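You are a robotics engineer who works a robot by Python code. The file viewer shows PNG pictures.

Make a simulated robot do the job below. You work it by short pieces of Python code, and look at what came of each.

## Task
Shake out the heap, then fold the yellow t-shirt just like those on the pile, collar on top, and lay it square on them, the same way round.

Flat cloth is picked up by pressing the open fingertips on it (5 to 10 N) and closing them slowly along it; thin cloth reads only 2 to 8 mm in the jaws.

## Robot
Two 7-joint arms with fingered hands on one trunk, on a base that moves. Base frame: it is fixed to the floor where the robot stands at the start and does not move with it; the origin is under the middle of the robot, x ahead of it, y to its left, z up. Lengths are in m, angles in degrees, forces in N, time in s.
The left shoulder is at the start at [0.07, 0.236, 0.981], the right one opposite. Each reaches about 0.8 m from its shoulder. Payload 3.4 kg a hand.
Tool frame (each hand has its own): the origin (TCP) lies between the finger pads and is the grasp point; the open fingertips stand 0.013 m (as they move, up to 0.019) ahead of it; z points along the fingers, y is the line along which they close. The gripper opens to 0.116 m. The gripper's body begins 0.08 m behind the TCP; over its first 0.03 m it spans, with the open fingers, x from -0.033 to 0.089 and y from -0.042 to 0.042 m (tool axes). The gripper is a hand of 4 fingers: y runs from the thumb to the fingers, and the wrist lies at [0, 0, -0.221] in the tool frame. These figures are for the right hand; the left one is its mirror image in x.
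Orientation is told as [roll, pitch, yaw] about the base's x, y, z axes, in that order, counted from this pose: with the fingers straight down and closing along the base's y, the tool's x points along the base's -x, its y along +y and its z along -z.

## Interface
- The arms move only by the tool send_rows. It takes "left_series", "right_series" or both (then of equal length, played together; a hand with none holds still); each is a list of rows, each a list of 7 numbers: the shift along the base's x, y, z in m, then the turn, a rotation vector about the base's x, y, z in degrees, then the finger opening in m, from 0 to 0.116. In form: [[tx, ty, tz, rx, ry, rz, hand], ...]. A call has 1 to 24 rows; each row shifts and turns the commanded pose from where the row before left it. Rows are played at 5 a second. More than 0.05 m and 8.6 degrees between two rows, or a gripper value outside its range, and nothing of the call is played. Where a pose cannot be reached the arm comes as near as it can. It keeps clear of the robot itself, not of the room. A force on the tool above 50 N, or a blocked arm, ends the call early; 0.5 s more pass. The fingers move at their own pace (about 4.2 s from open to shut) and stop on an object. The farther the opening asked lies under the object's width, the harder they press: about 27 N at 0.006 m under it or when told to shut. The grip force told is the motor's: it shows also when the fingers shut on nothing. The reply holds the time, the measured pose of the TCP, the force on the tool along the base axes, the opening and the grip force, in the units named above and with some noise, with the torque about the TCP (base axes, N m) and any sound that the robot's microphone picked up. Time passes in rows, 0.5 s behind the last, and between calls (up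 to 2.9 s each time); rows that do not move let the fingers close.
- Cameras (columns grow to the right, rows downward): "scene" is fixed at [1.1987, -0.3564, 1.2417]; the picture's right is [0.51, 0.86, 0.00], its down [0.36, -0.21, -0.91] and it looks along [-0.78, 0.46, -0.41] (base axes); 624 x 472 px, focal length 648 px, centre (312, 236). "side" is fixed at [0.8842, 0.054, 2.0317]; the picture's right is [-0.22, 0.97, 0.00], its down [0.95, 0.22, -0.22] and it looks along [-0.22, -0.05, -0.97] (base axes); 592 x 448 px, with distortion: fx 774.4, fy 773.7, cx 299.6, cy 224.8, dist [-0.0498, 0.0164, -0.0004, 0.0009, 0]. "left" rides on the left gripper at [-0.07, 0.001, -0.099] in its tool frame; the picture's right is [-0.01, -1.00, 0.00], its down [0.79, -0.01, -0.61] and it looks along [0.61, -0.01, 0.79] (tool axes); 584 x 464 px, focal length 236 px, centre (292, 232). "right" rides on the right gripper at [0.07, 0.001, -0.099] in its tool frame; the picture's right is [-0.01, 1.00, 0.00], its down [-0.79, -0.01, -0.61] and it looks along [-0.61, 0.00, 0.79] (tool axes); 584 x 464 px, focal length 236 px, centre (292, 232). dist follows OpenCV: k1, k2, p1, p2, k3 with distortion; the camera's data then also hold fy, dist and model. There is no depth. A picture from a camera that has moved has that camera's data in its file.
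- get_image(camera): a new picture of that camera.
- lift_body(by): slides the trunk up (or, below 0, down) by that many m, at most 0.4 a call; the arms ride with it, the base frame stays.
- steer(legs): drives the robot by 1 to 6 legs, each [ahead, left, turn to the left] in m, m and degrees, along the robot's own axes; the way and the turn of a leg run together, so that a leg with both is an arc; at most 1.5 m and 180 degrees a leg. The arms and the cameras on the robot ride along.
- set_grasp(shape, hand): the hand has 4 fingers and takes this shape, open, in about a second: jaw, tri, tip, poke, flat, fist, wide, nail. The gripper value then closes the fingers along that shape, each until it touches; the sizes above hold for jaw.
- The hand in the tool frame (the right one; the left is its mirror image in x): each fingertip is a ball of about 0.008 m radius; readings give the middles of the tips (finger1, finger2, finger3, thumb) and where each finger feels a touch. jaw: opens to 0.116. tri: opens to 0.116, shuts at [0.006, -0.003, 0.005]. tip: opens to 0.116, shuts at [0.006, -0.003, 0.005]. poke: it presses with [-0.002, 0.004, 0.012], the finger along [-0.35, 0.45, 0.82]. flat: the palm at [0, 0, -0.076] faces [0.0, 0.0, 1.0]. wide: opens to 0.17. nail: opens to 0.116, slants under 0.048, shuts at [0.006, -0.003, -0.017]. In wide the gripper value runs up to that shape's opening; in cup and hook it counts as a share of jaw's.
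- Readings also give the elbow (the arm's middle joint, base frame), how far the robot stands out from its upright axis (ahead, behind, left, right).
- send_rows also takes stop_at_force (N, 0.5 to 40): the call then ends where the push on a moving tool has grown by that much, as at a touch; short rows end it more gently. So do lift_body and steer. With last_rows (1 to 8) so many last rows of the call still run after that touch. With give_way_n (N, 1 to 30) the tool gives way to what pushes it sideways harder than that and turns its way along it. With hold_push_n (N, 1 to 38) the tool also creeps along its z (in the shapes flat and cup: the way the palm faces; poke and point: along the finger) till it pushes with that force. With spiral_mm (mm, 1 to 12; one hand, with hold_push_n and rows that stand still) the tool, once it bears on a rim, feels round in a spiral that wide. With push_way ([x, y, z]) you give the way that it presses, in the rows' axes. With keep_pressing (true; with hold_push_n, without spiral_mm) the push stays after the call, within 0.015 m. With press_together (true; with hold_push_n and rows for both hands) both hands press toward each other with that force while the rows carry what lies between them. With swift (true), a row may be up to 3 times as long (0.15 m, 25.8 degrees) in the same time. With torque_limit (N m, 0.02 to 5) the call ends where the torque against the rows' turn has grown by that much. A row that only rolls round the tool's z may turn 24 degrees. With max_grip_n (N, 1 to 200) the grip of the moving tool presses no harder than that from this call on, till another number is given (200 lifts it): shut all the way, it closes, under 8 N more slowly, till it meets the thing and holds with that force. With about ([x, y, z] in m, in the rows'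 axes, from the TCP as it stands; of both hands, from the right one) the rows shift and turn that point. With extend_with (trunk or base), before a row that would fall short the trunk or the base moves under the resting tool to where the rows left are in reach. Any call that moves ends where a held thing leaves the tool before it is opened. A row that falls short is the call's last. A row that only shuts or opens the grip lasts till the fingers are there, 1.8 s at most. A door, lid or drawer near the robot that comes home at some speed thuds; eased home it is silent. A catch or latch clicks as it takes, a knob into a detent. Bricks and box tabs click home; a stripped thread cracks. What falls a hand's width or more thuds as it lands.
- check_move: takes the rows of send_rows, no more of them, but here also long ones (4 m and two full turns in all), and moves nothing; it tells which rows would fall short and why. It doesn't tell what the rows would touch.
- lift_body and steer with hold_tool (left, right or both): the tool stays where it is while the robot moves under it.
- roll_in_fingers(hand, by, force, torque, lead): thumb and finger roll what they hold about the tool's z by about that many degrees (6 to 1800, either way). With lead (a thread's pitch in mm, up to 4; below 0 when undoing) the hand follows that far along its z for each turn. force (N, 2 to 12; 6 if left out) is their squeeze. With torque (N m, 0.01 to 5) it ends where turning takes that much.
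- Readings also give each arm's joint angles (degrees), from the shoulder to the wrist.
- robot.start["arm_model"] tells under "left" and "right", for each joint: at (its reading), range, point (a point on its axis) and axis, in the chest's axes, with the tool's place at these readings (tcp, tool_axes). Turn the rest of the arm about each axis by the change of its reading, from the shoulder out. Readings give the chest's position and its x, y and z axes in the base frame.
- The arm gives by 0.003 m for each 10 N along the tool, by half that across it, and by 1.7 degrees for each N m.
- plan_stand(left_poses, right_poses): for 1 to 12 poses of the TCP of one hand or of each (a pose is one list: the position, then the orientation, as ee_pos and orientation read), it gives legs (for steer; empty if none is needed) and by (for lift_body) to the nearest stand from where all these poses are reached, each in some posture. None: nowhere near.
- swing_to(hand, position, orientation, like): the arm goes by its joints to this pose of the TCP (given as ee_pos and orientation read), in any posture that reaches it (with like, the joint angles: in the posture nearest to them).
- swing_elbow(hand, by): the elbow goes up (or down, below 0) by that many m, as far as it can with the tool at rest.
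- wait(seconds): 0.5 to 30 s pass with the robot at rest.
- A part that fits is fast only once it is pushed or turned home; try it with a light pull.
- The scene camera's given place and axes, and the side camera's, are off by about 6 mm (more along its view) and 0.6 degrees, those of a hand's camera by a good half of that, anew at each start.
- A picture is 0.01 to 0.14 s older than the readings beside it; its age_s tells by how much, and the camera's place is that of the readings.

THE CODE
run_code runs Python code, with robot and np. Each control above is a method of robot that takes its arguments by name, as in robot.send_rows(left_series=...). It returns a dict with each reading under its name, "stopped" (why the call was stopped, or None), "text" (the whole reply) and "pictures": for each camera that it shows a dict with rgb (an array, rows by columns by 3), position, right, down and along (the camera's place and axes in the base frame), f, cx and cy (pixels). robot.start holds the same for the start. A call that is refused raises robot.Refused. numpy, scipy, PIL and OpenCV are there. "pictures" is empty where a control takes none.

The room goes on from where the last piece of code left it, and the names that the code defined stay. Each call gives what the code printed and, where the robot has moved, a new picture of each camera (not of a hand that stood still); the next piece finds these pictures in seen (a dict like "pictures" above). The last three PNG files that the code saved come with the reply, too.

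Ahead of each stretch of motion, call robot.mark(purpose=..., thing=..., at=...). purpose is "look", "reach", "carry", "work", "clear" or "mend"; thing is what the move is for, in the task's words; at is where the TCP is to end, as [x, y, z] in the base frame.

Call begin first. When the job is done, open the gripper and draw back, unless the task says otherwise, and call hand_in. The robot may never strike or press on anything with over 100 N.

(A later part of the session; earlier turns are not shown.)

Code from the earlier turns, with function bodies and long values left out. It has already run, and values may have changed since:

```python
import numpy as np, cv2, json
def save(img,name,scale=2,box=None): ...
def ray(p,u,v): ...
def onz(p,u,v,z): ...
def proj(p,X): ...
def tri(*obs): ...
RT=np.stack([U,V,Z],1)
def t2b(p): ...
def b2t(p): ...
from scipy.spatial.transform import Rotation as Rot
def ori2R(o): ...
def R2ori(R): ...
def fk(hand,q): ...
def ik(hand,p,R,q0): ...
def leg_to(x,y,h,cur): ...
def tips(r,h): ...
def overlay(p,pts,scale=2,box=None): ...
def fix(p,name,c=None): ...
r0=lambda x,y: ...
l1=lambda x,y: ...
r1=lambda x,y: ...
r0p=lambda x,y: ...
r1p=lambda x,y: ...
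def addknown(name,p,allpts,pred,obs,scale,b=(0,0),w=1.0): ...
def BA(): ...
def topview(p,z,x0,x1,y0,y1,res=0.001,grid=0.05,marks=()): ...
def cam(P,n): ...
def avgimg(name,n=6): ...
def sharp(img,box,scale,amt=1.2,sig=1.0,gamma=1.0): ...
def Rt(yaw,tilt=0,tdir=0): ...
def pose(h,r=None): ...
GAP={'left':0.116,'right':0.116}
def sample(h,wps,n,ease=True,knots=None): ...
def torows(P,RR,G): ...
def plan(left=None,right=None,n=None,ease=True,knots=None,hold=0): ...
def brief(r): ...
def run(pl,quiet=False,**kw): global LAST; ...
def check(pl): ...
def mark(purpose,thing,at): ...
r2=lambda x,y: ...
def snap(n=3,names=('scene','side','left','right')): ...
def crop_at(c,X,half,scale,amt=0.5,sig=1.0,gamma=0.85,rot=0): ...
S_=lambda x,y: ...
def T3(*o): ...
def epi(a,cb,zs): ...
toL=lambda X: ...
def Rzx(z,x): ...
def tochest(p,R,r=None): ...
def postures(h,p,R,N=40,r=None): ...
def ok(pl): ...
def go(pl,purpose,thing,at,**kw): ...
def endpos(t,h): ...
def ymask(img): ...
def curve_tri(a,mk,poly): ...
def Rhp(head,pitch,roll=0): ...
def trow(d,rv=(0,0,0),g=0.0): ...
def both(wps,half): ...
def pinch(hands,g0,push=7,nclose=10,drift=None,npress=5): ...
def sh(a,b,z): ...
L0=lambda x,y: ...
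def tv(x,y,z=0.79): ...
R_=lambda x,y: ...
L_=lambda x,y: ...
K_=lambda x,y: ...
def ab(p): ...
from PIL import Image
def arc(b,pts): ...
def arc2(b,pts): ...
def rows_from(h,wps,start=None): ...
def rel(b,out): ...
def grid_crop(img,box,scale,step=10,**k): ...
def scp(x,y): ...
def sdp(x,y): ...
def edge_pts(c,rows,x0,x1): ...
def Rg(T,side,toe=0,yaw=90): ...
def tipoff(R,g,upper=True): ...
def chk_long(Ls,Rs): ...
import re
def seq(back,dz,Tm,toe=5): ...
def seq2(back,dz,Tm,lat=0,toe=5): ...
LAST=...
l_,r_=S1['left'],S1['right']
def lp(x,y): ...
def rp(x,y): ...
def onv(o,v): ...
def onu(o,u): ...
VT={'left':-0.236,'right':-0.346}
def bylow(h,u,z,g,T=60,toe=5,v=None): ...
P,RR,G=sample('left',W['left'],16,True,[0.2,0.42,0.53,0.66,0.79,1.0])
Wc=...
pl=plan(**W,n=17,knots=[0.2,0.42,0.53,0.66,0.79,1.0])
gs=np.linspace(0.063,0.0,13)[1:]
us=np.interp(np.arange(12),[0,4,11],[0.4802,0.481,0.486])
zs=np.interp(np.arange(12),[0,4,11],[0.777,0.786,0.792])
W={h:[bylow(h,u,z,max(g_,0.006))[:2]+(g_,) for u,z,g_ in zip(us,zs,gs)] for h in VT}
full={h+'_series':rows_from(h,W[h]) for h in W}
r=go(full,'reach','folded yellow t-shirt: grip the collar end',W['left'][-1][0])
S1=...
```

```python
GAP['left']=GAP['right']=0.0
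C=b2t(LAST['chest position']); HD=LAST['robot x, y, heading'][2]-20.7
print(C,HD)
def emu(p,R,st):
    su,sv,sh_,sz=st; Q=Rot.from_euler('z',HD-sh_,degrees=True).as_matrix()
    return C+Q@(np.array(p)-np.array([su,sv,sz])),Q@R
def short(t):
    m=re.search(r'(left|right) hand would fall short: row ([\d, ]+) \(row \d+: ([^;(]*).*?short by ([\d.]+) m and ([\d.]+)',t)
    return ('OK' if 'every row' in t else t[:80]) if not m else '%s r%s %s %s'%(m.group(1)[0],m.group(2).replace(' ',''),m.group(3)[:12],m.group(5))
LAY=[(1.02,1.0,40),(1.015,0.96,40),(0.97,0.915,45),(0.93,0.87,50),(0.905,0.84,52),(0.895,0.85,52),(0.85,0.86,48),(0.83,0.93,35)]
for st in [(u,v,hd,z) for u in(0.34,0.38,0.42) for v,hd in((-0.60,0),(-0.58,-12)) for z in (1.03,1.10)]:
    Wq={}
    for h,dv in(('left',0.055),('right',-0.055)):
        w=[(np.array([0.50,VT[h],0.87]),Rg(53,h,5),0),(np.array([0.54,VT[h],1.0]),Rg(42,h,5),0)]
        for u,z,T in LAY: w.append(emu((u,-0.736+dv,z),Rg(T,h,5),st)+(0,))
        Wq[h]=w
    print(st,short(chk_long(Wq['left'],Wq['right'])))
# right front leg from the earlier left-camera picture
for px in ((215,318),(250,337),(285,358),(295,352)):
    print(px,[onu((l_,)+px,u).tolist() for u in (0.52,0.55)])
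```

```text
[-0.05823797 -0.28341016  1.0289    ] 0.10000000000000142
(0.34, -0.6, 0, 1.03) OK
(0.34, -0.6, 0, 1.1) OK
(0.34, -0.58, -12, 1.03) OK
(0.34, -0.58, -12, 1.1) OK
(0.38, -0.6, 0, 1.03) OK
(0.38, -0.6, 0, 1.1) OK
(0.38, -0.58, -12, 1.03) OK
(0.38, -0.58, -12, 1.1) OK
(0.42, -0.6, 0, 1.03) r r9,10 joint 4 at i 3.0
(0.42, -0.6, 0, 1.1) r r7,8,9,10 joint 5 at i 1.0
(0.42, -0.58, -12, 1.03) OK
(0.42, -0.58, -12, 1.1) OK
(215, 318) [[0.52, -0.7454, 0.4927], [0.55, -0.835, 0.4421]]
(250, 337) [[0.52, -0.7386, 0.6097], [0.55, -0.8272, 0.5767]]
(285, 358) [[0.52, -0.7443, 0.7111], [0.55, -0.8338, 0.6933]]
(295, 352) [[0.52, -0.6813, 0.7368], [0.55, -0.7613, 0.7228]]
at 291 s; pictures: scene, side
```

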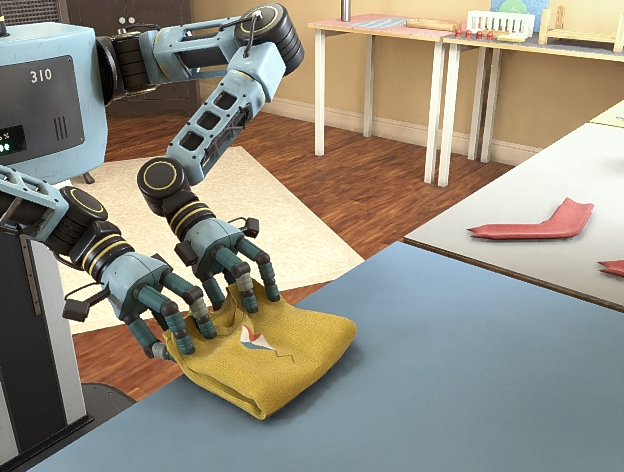

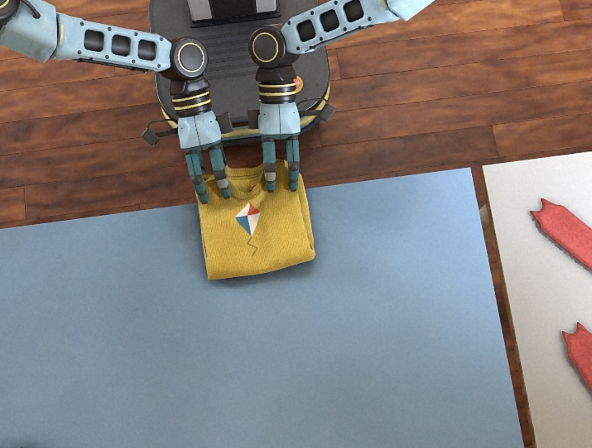

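```python
Image.fromarray(grid_crop(l_['rgb'],(150,180,330,400),5,amt=1.5)).save('a.png')
Image.fromarray(grid_crop(r_['rgb'],(270,140,510,360),4.5,amt=1.0)).save('b.png')
Image.fromarray(grid_crop(S1['left']['rgb'],(80,150,300,330),5,amt=1.5)).save('c.png')
```

```text
at 291 s; pictures: a.png, b.png, c.png
```

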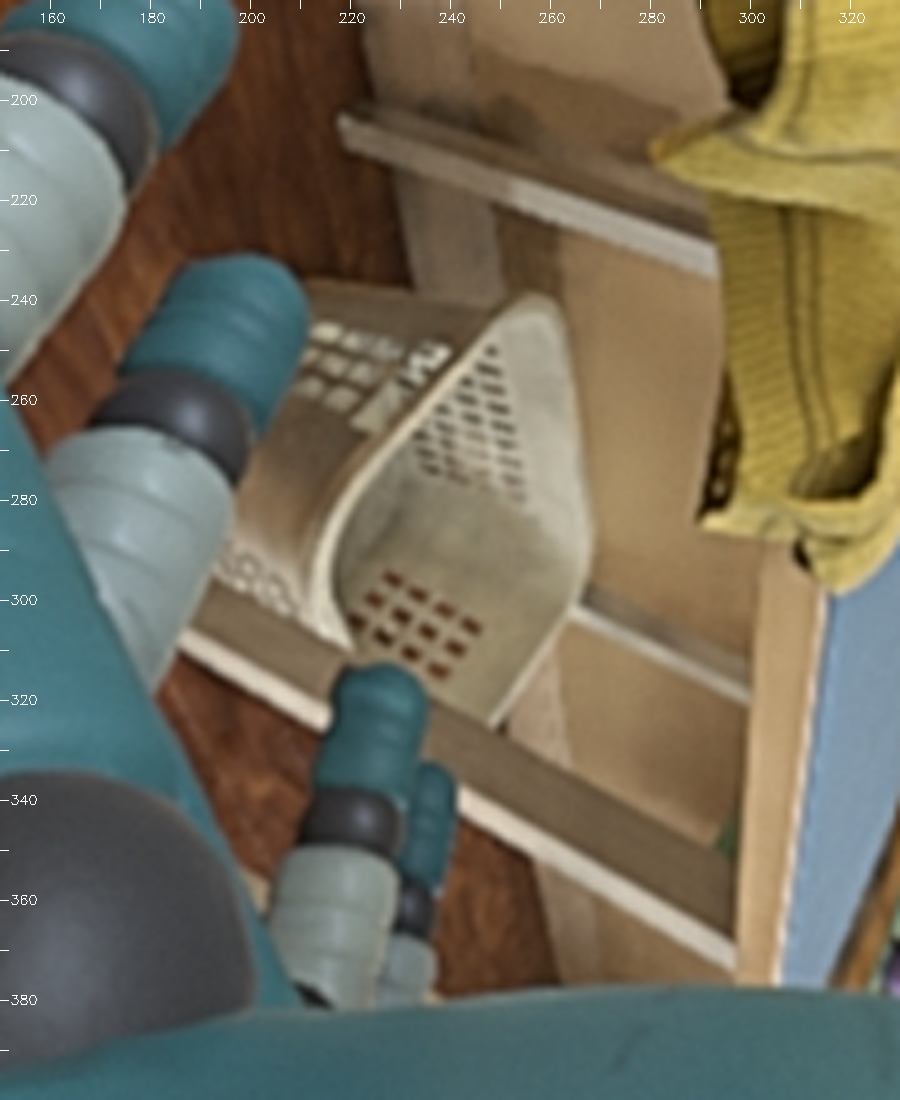

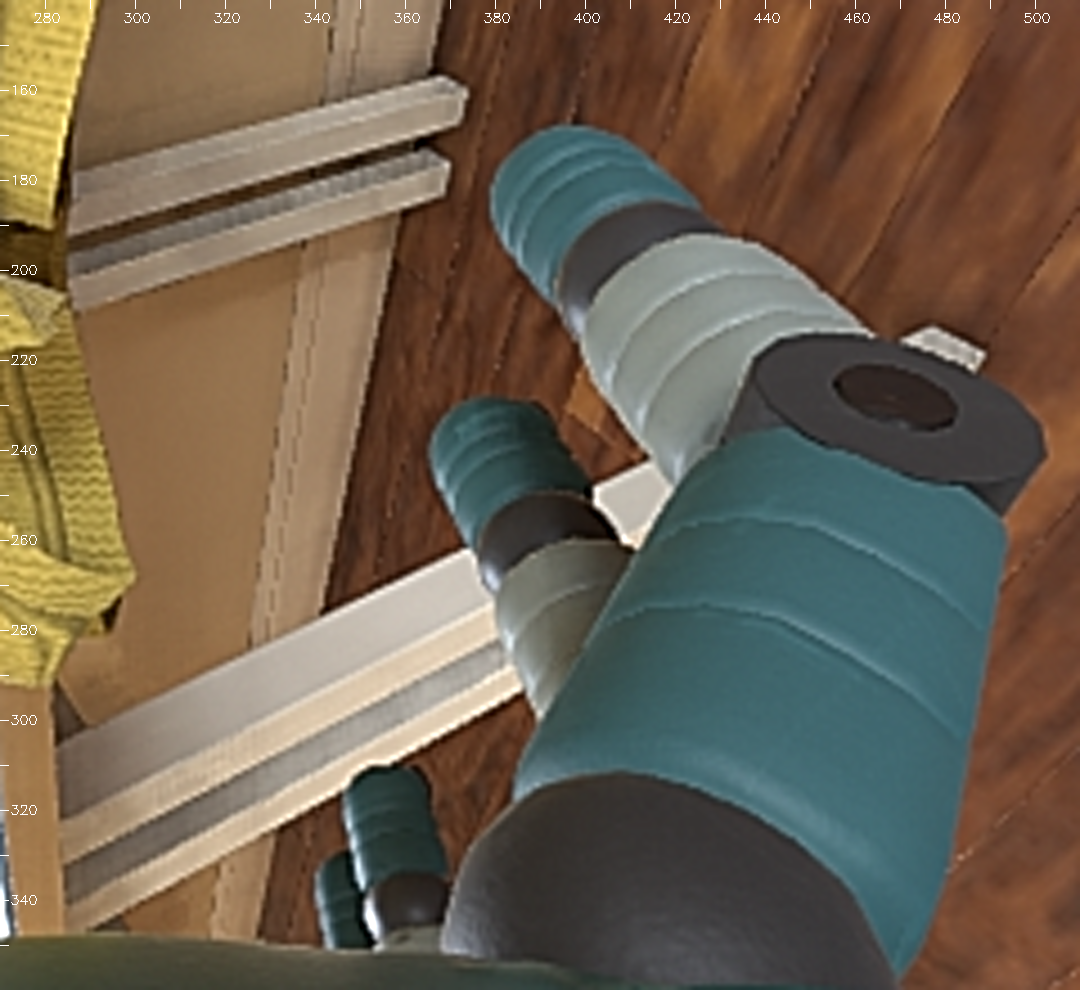

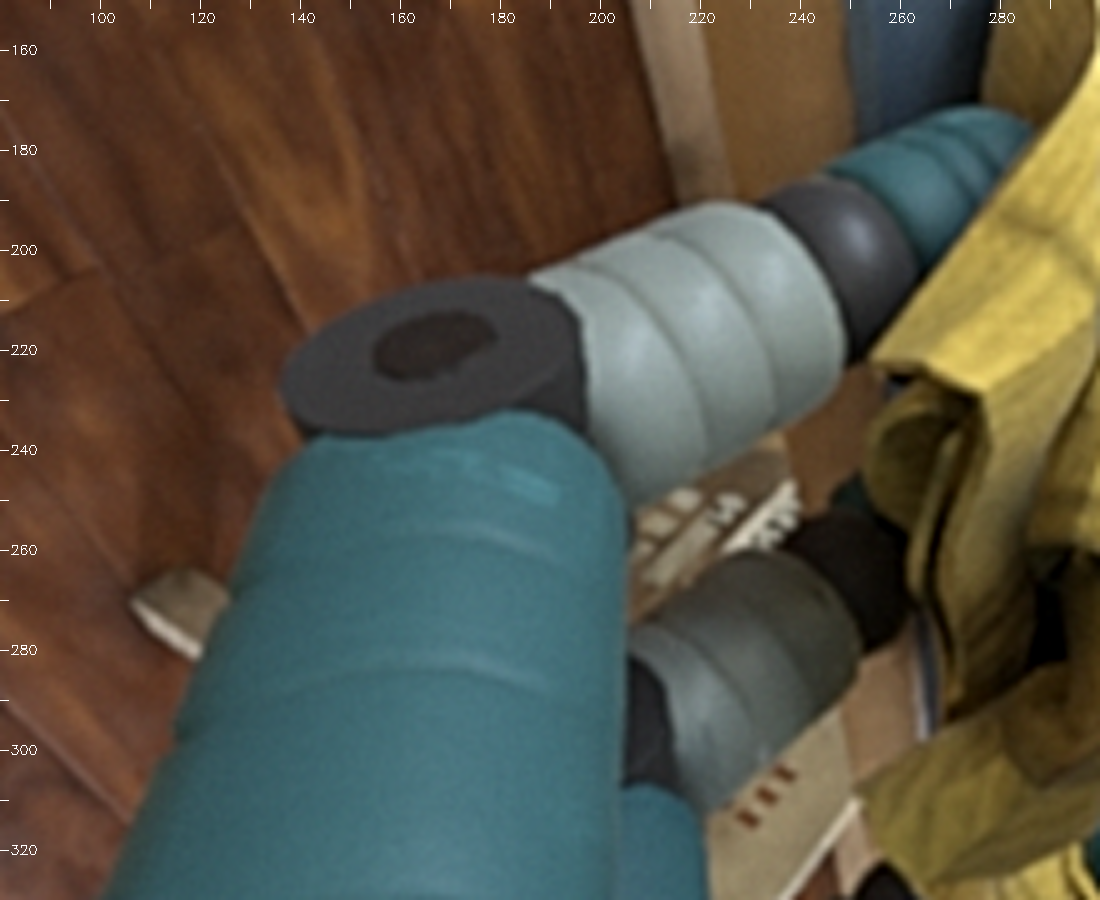

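```python
c=S1['left']
print('front R foot',b2t(onz(c,80+130/5,150+600/5,0.0)).round(3),b2t(onz(c,80+180/5,150+568/5,0.0)).round(3))
print('back R foot',b2t(onz(l_,150+338/5,180+120/5,0.0)).round(3))
W={h:[(np.array([0.497,VT[h],0.845]),Rg(57,h,5),0),(np.array([0.525,VT[h],0.905]),Rg(50,h,5),0),(np.array([0.555,VT[h],0.96]),Rg(44,h,5),0),(np.array([0.56,VT[h],1.005]),Rg(42,h,5),0)] for h in VT}
pl=plan(**W,n=11)
r=go(pl,'carry','folded yellow t-shirt: lift it to carry it to the pile',(0.905,-0.681,0.84))
if r:
    S1=snap(5)
    Image.fromarray(sharp(S1['scene']['rgb'],(130,130,450,420),3.2)).save('b.png')
    Image.fromarray(np.hstack([sharp(S1['left']['rgb'],(0,0,584,464),1.4),sharp(S1['right']['rgb'],(0,0,584,464),1.4)])).save('c.png')
```

```text
front R foot [ 0.543 -0.848  0.   ] [ 0.58  -0.849  0.   ]
back R foot [ 1.058 -0.849  0.   ]
t 293.5 stopped None
left [ 0.5602 -0.2362  1.0049] z [ 0.67 -0.09 -0.74] y [-0.74  0.   -0.67] F [-1.4  0.1 -4. ] gap 0.0138 grip 16.0 q [124, 22, -109, 88, -95, 63, 67]
right [ 0.5593 -0.3459  1.0049] z [ 0.67  0.09 -0.74] y [-0.74  0.   -0.67] F [-1.4  0.5  1.4] gap 0.0142 grip 16.1 q [127, 24, -112, 90, -93, 61, 67]
  | left joints allow a turn about the tool's z of: [230.0, -110.0]
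  | right joints allow a turn about the tool's z of: [100.0, -230.0]
at 294 s; pictures: scene, right, left, side, b.png, c.png
```

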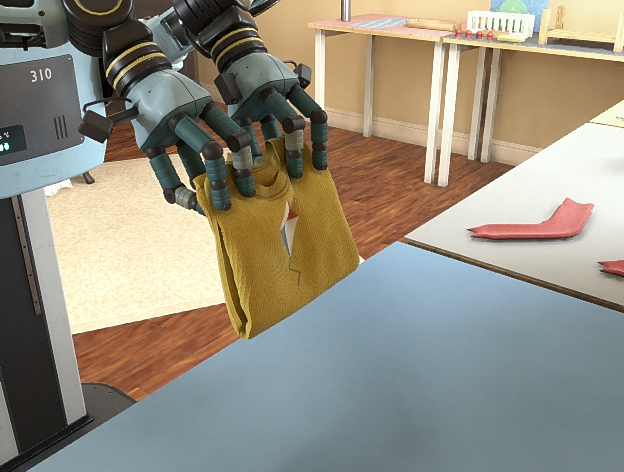

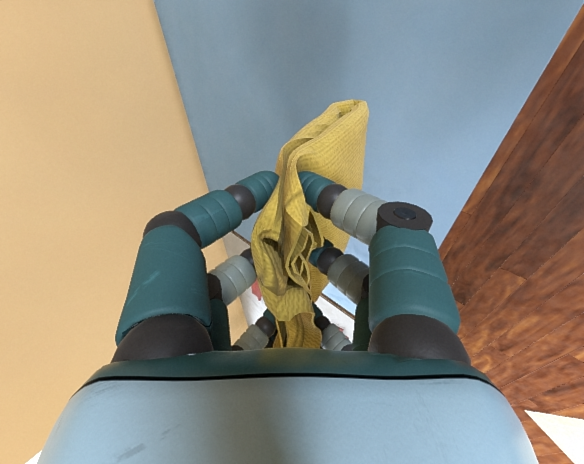

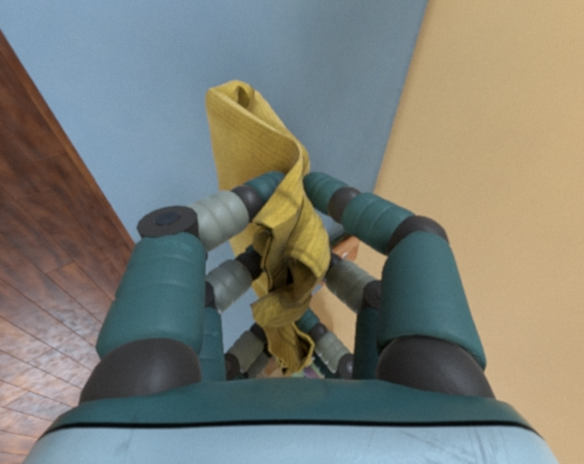

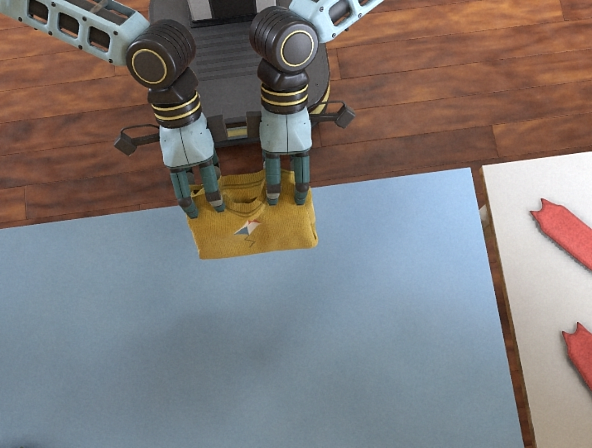

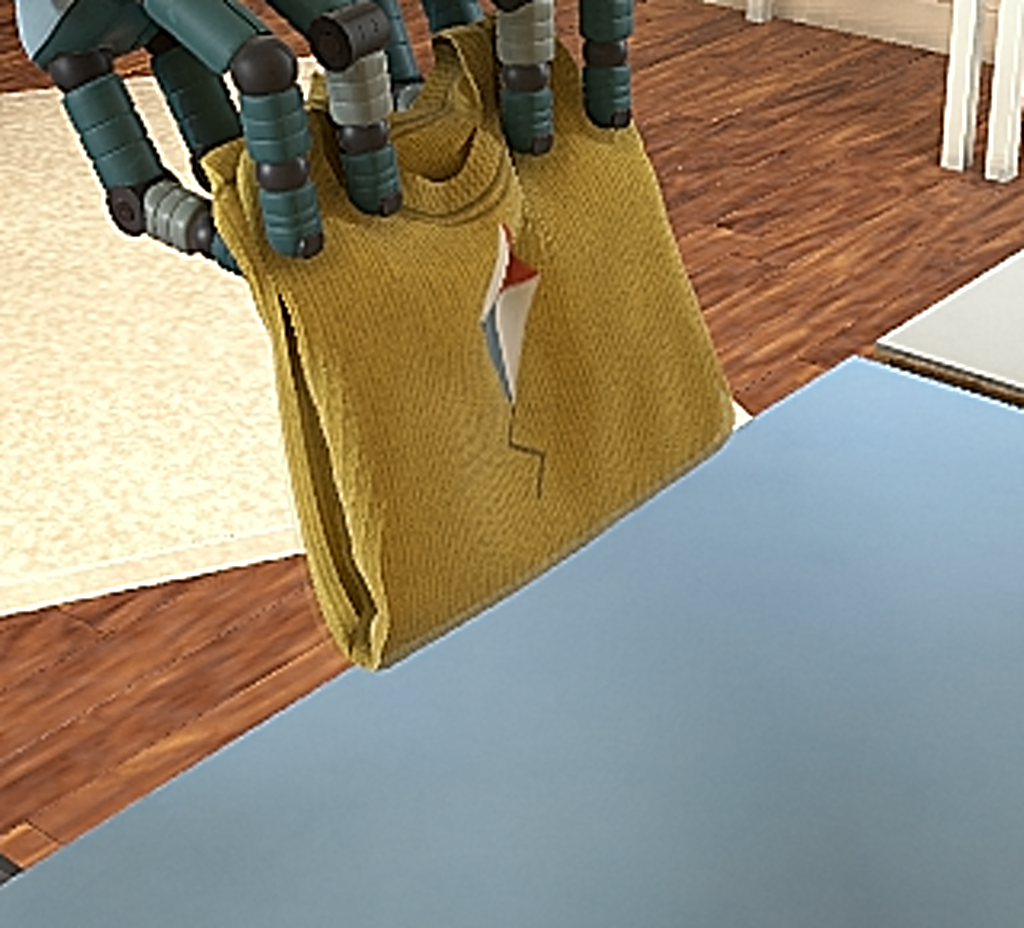

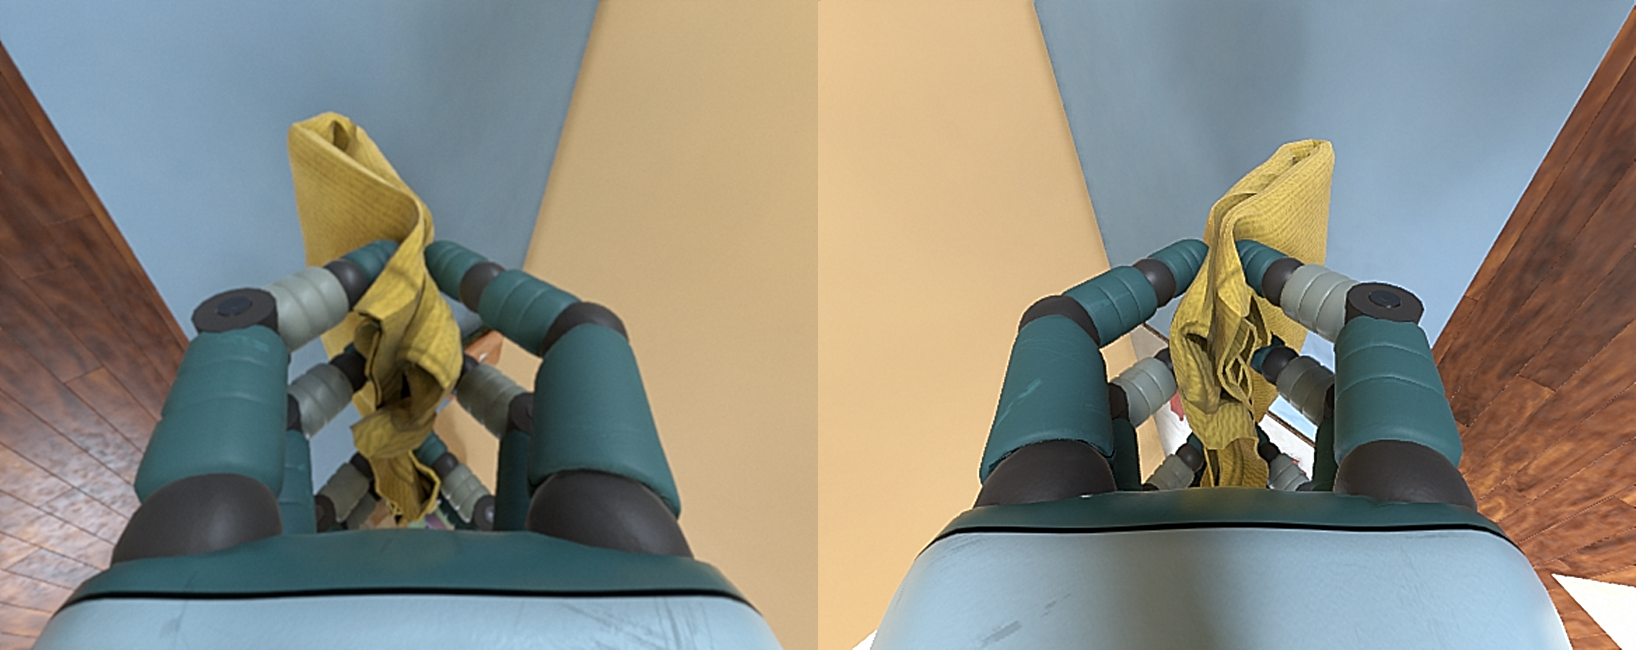

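```python
sd,sc,lc,rc=S1['side'],S1['scene'],S1['left'],S1['right']
fR=T3((sd,201,258),(sc,130+372/3.2,130+662/3.2),(rc,(1315-818)/1.4,143/1.4)); fL=T3((sd,316,245),(sc,130+730/3.2,130+430/3.2),(lc,322/1.4,117/1.4))
print('fold R',fR,'fold L',fL)
C=b2t(LAST['chest position']); HD=LAST['robot x, y, heading'][2]-20.7
LAY=[(0.99,1.0,42),(1.0,0.95,42),(0.96,0.905,47),(0.925,0.865,52),(0.905,0.84,54),(0.895,0.85,54),(0.85,0.86,50),(0.83,0.93,35)]
for st in [(0.33,-0.58,0,1.029),(0.345,-0.58,0,1.029),(0.36,-0.58,0,1.029),(0.345,-0.565,0,1.029)]:
    Wq={h:[emu((u,-0.736+dv,z),Rg(T,h,5),st)+(0,) for u,z,T in LAY] for h,dv in(('left',0.055),('right',-0.055))}
    print(st,short(chk_long(Wq['left'],Wq['right'])))
```

```text
fold R (array([ 0.6036, -0.3733,  0.8746]), array([0.0037, 0.0019, 0.0025])) fold L (array([ 0.6101, -0.1971,  0.8842]), array([0.0038, 0.0045, 0.0056]))
(0.33, -0.58, 0, 1.029) OK
(0.345, -0.58, 0, 1.029) OK
(0.36, -0.58, 0, 1.029) OK
(0.345, -0.565, 0, 1.029) OK
at 294 s; pictures: scene, side
```

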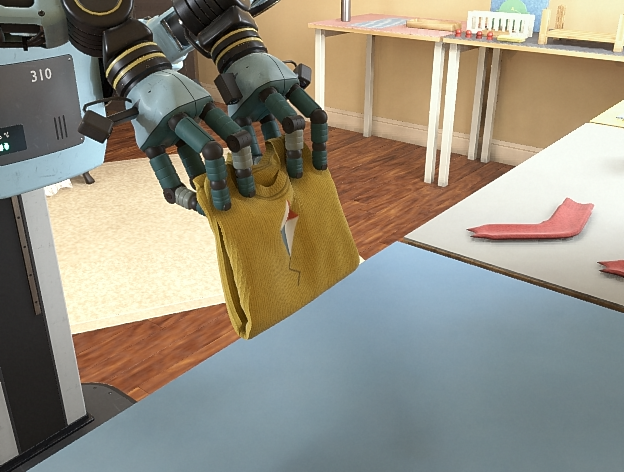

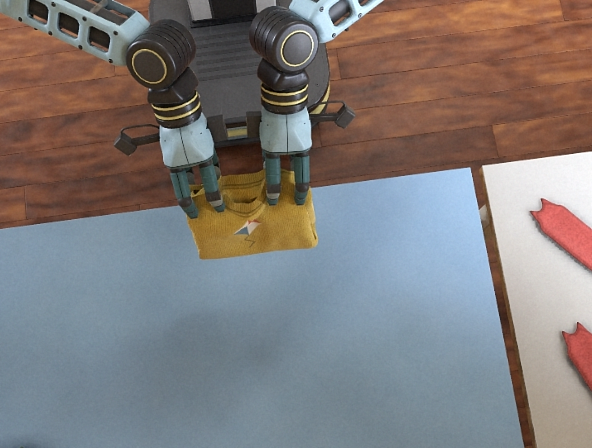

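```python
mark('carry','folded yellow t-shirt: to the pile',(0.905,-0.681,0.84))
LAST=robot.steer(legs=[[0.395,-0.296,0]]); brief(LAST); print(b2t(LAST['chest position']),LAST['robot x, y, heading'])
S1=snap(6)
Image.fromarray(np.hstack([sharp(S1['left']['rgb'],(0,0,584,464),1.4),sharp(S1['right']['rgb'],(0,0,584,464),1.4)])).save('c.png')
Image.fromarray(np.hstack([topview(S1[k],0.816,0.78,1.12,-0.90,-0.56,res=0.0005,grid=0.05) for k in('left','right')])).save('b.png')
```

```text
t 297.2 stopped None
left [ 0.958  -0.5331  1.0043] z [ 0.67 -0.09 -0.74] y [-0.74 -0.   -0.67] F [-1.3 -0.5 -3.6] gap 0.0138 grip 16.0 q [124, 22, -109, 88, -95, 63, 67]
right [ 0.9579 -0.6427  1.004 ] z [ 0.66  0.09 -0.75] y [-0.75 -0.   -0.66] F [-2.2  1.4  1.8] gap 0.0142 grip 16.1 q [126, 24, -112, 89, -93, 61, 66]
[ 0.33975877 -0.58271384  1.03      ] [0.5171, -0.4246, 20.9]
at 298 s; pictures: scene, right, left, side, c.png, b.png
```

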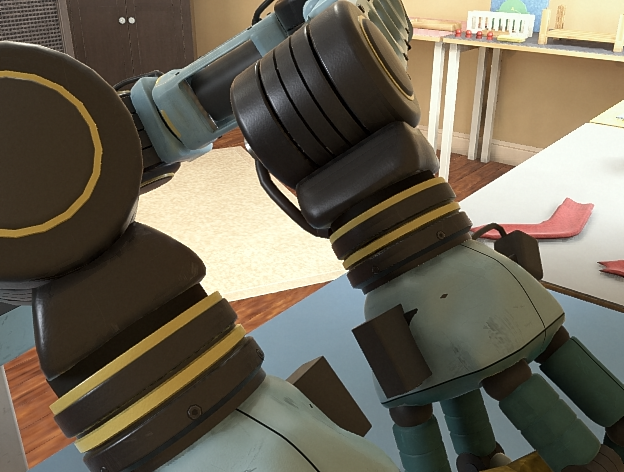

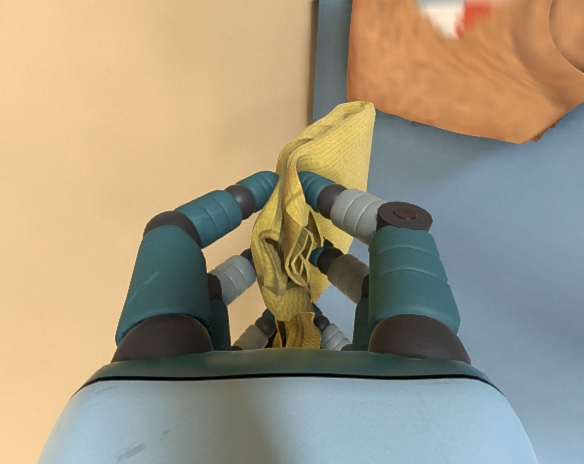

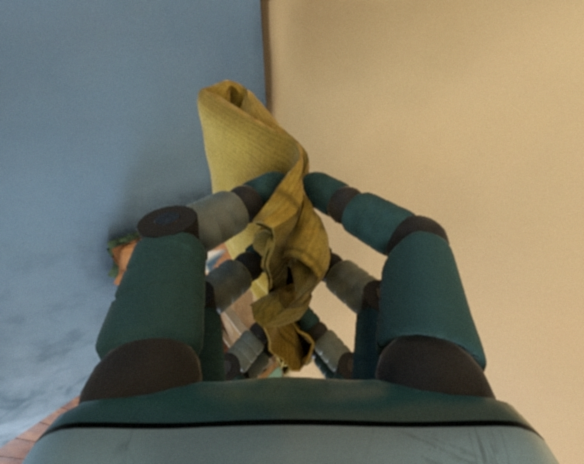

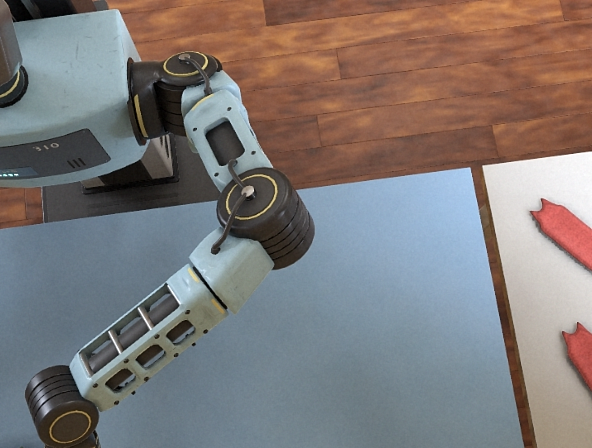

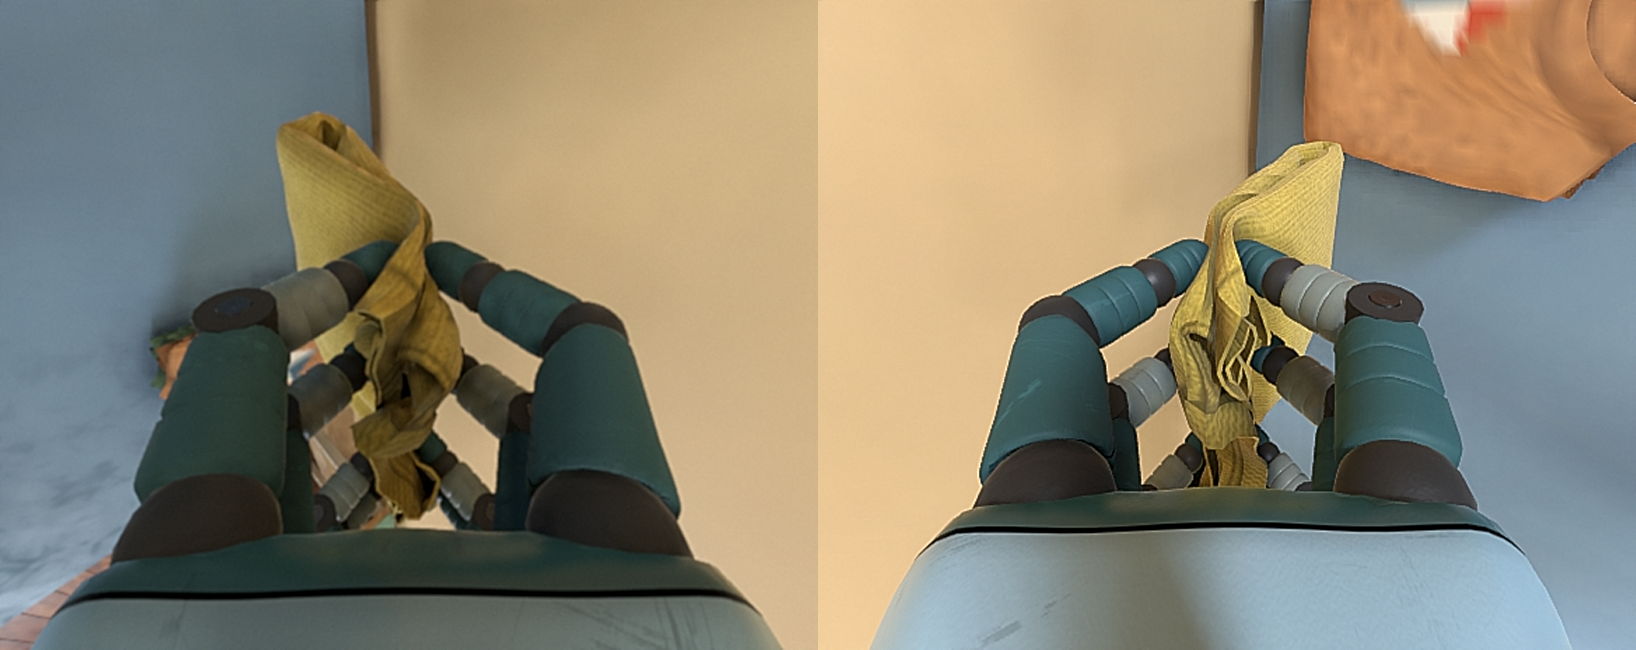

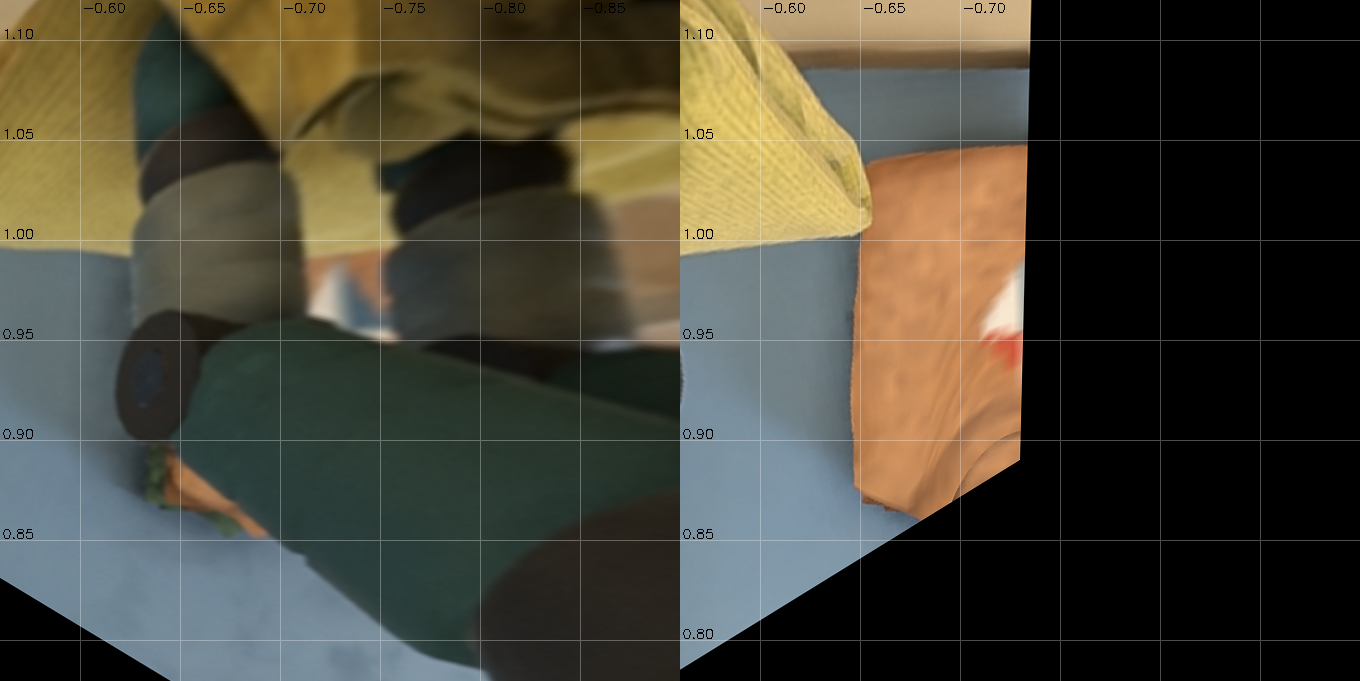

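```python
VP={'left':-0.7365+0.055,'right':-0.7365-0.055}
W={h:[(np.array([0.975,VP[h]+0.05,0.998]),Rg(42,h,5),0),(np.array([0.990,VP[h]+0.006,0.982]),Rg(43,h,5),0),(np.array([0.993,VP[h],0.968]),Rg(44,h,5),0)] for h in VP}
pl=plan(**W,n=10)
r=go(pl,'carry','folded yellow t-shirt: onto the pile',(0.905,-0.681,0.84))
if r:
    S1=snap(6)
    Image.fromarray(np.hstack([sharp(S1['left']['rgb'],(0,0,584,464),1.4),sharp(S1['right']['rgb'],(0,0,584,464),1.4)])).save('c.png')
    Image.fromarray(np.hstack([topview(S1[k],0.816,0.78,1.12,-0.90,-0.56,res=0.0005,grid=0.05) for k in('left','right')])).save('b.png')
```

```text
t 300.9 stopped None
left [ 0.9929 -0.6807  0.9683] z [ 0.69 -0.09 -0.72] y [-0.72 -0.   -0.69] F [-1.3 -0.3 -4.2] gap 0.0137 grip 15.4 q [113, -9, -108, 53, -96, 62, 66]
right [ 0.9925 -0.7916  0.9688] z [ 0.69  0.09 -0.72] y [-0.72 -0.   -0.69] F [-1.   1.   1.4] gap 0.0142 grip 15.8 q [123, 45, -117, 93, -97, 52, 51]
  | left joints allow a turn about the tool's z of: [230.0, -110.0]
  | right joints allow a turn about the tool's z of: [120.0, -220.0]
at 301 s; pictures: scene, right, left, side, c.png, b.png
```

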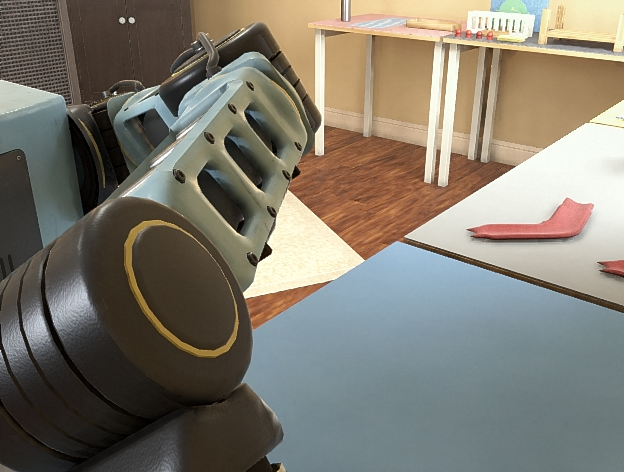

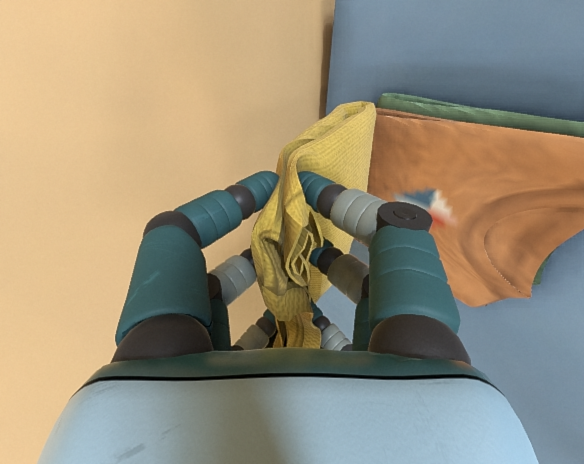

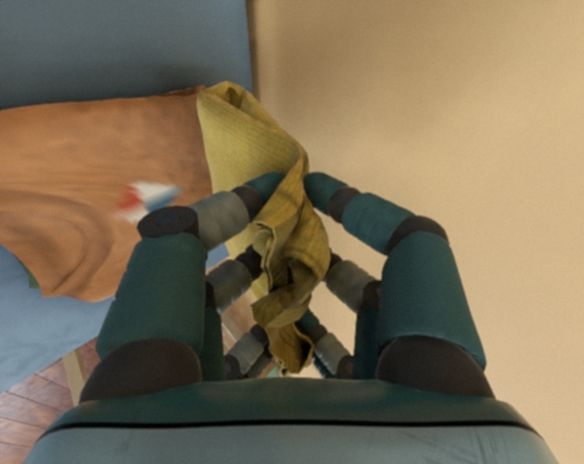

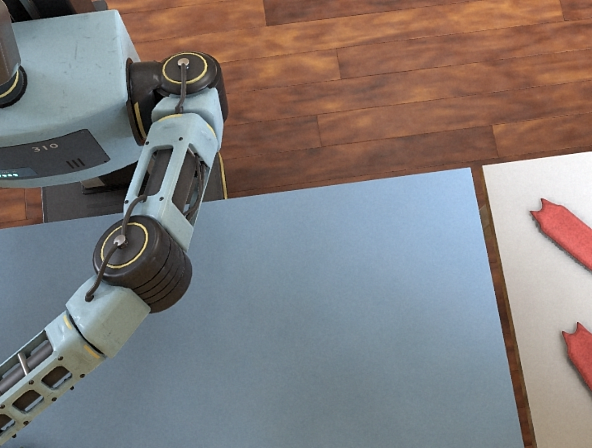

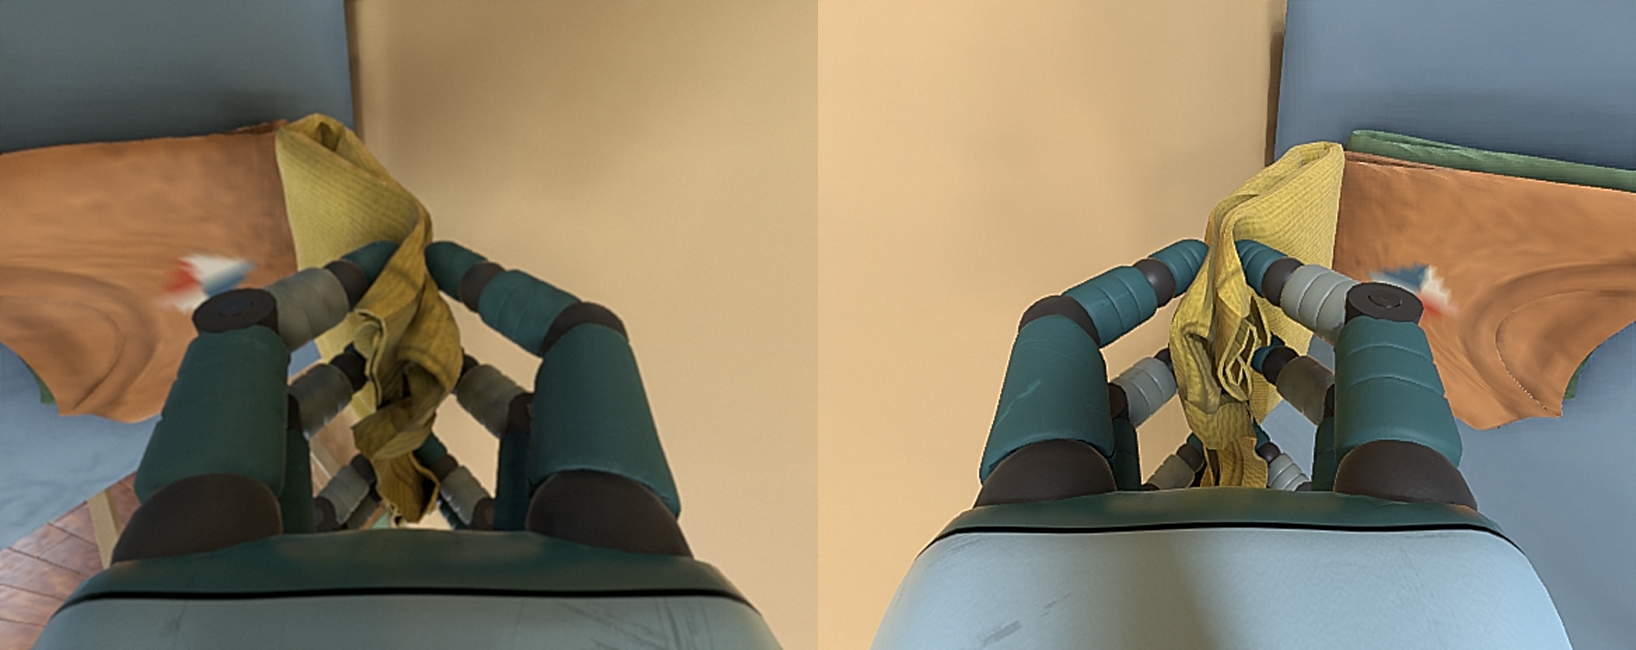

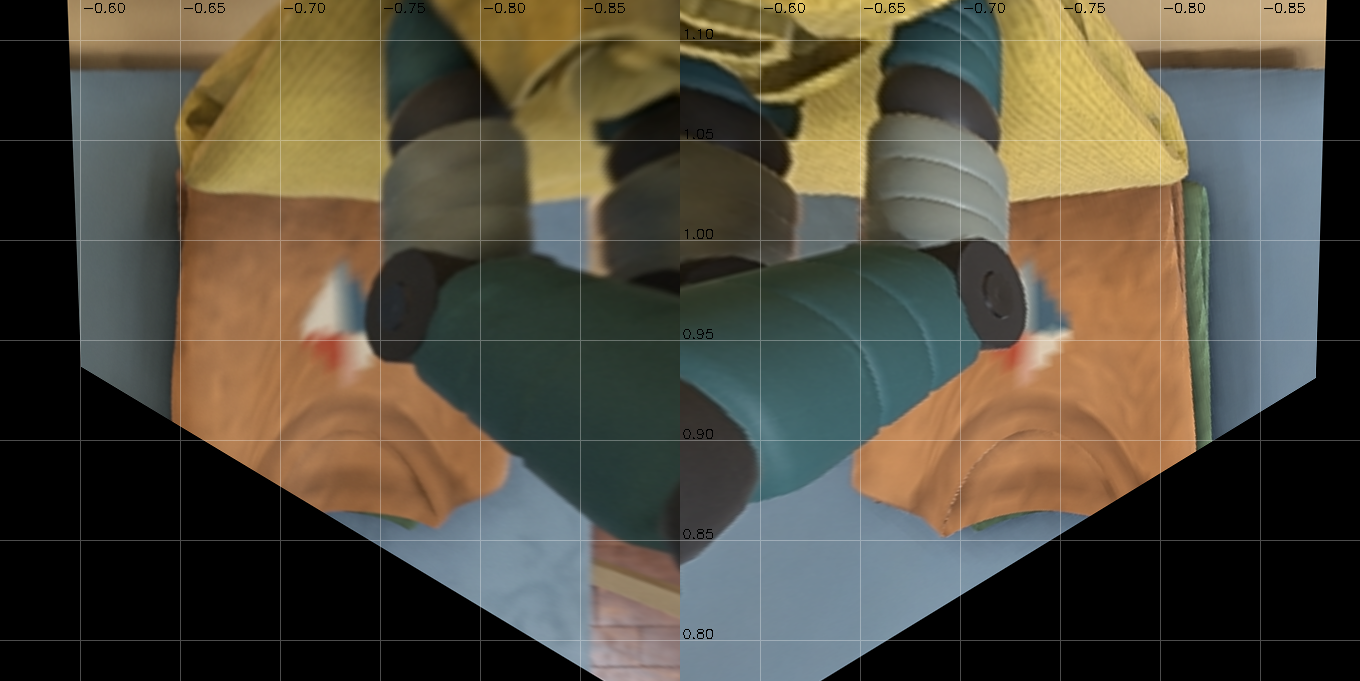

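```python
LAY=[(0.994,0.946,45),(0.977,0.921,48),(0.951,0.893,51),(0.926,0.866,54),(0.910,0.850,56),(0.9045,0.845,56)]
W={h:[(np.array([u+(0.002 if h=='left' else -0.002),VP[h]+0.0005,z]),Rg(T,h,5),0) for u,z,T in LAY] for h in VP}
pl=plan(**W,n=15)
r=go(pl,'carry','folded yellow t-shirt: lay it square on the pile',(0.906,-0.681,0.845))
if r:
    for h in('left','right'): print(h,(tips(LAST,h)@RT).round(4).tolist(),b2t(LAST[h+'_elbow']).round(3))
    S1=snap(6)
    Image.fromarray(np.hstack([sharp(S1['left']['rgb'],(0,0,584,464),1.4),sharp(S1['right']['rgb'],(0,0,584,464),1.4)])).save('c.png')
    Image.fromarray(np.hstack([topview(S1[k],0.818,0.78,1.12,-0.90,-0.56,res=0.0005,grid=0.05) for k in('left','right')])).save('b.png')
```

```text
t 304.5 stopped None
left [ 0.9062 -0.6803  0.8456] z [ 0.83 -0.09 -0.56] y [-0.56  0.01 -0.83] F [-1.1 -0.7 -3.2] gap 0.0124 grip 16.4 q [114, -7, -123, 90, -128, 62, 115]
right [ 0.9026 -0.7904  0.8456] z [ 0.83  0.08 -0.56] y [-0.56  0.   -0.83] F [-1.1  1.9  3. ] gap 0.0142 grip 15.8 q [109, 62, -122, 126, -153, 52, 90]
  | left joints allow a turn about the tool's z of: [80.0, -90.0]
  | right joints allow a turn about the tool's z of: [90.0, -280.0]
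left [[0.9064, -0.6616, 0.8379], [0.9016, -0.6998, 0.8365], [0.9128, -0.6992, 0.852], [0.9173, -0.6616, 0.853]] [ 0.658 -0.404  1.123]
right [[0.9022, -0.8087, 0.8376], [0.8984, -0.771, 0.8361], [0.9094, -0.7713, 0.8532], [0.9128, -0.8087, 0.8527]] [ 0.554 -1.048  1.063]
at 305 s; pictures: scene, right, left, side, c.png, b.png
```

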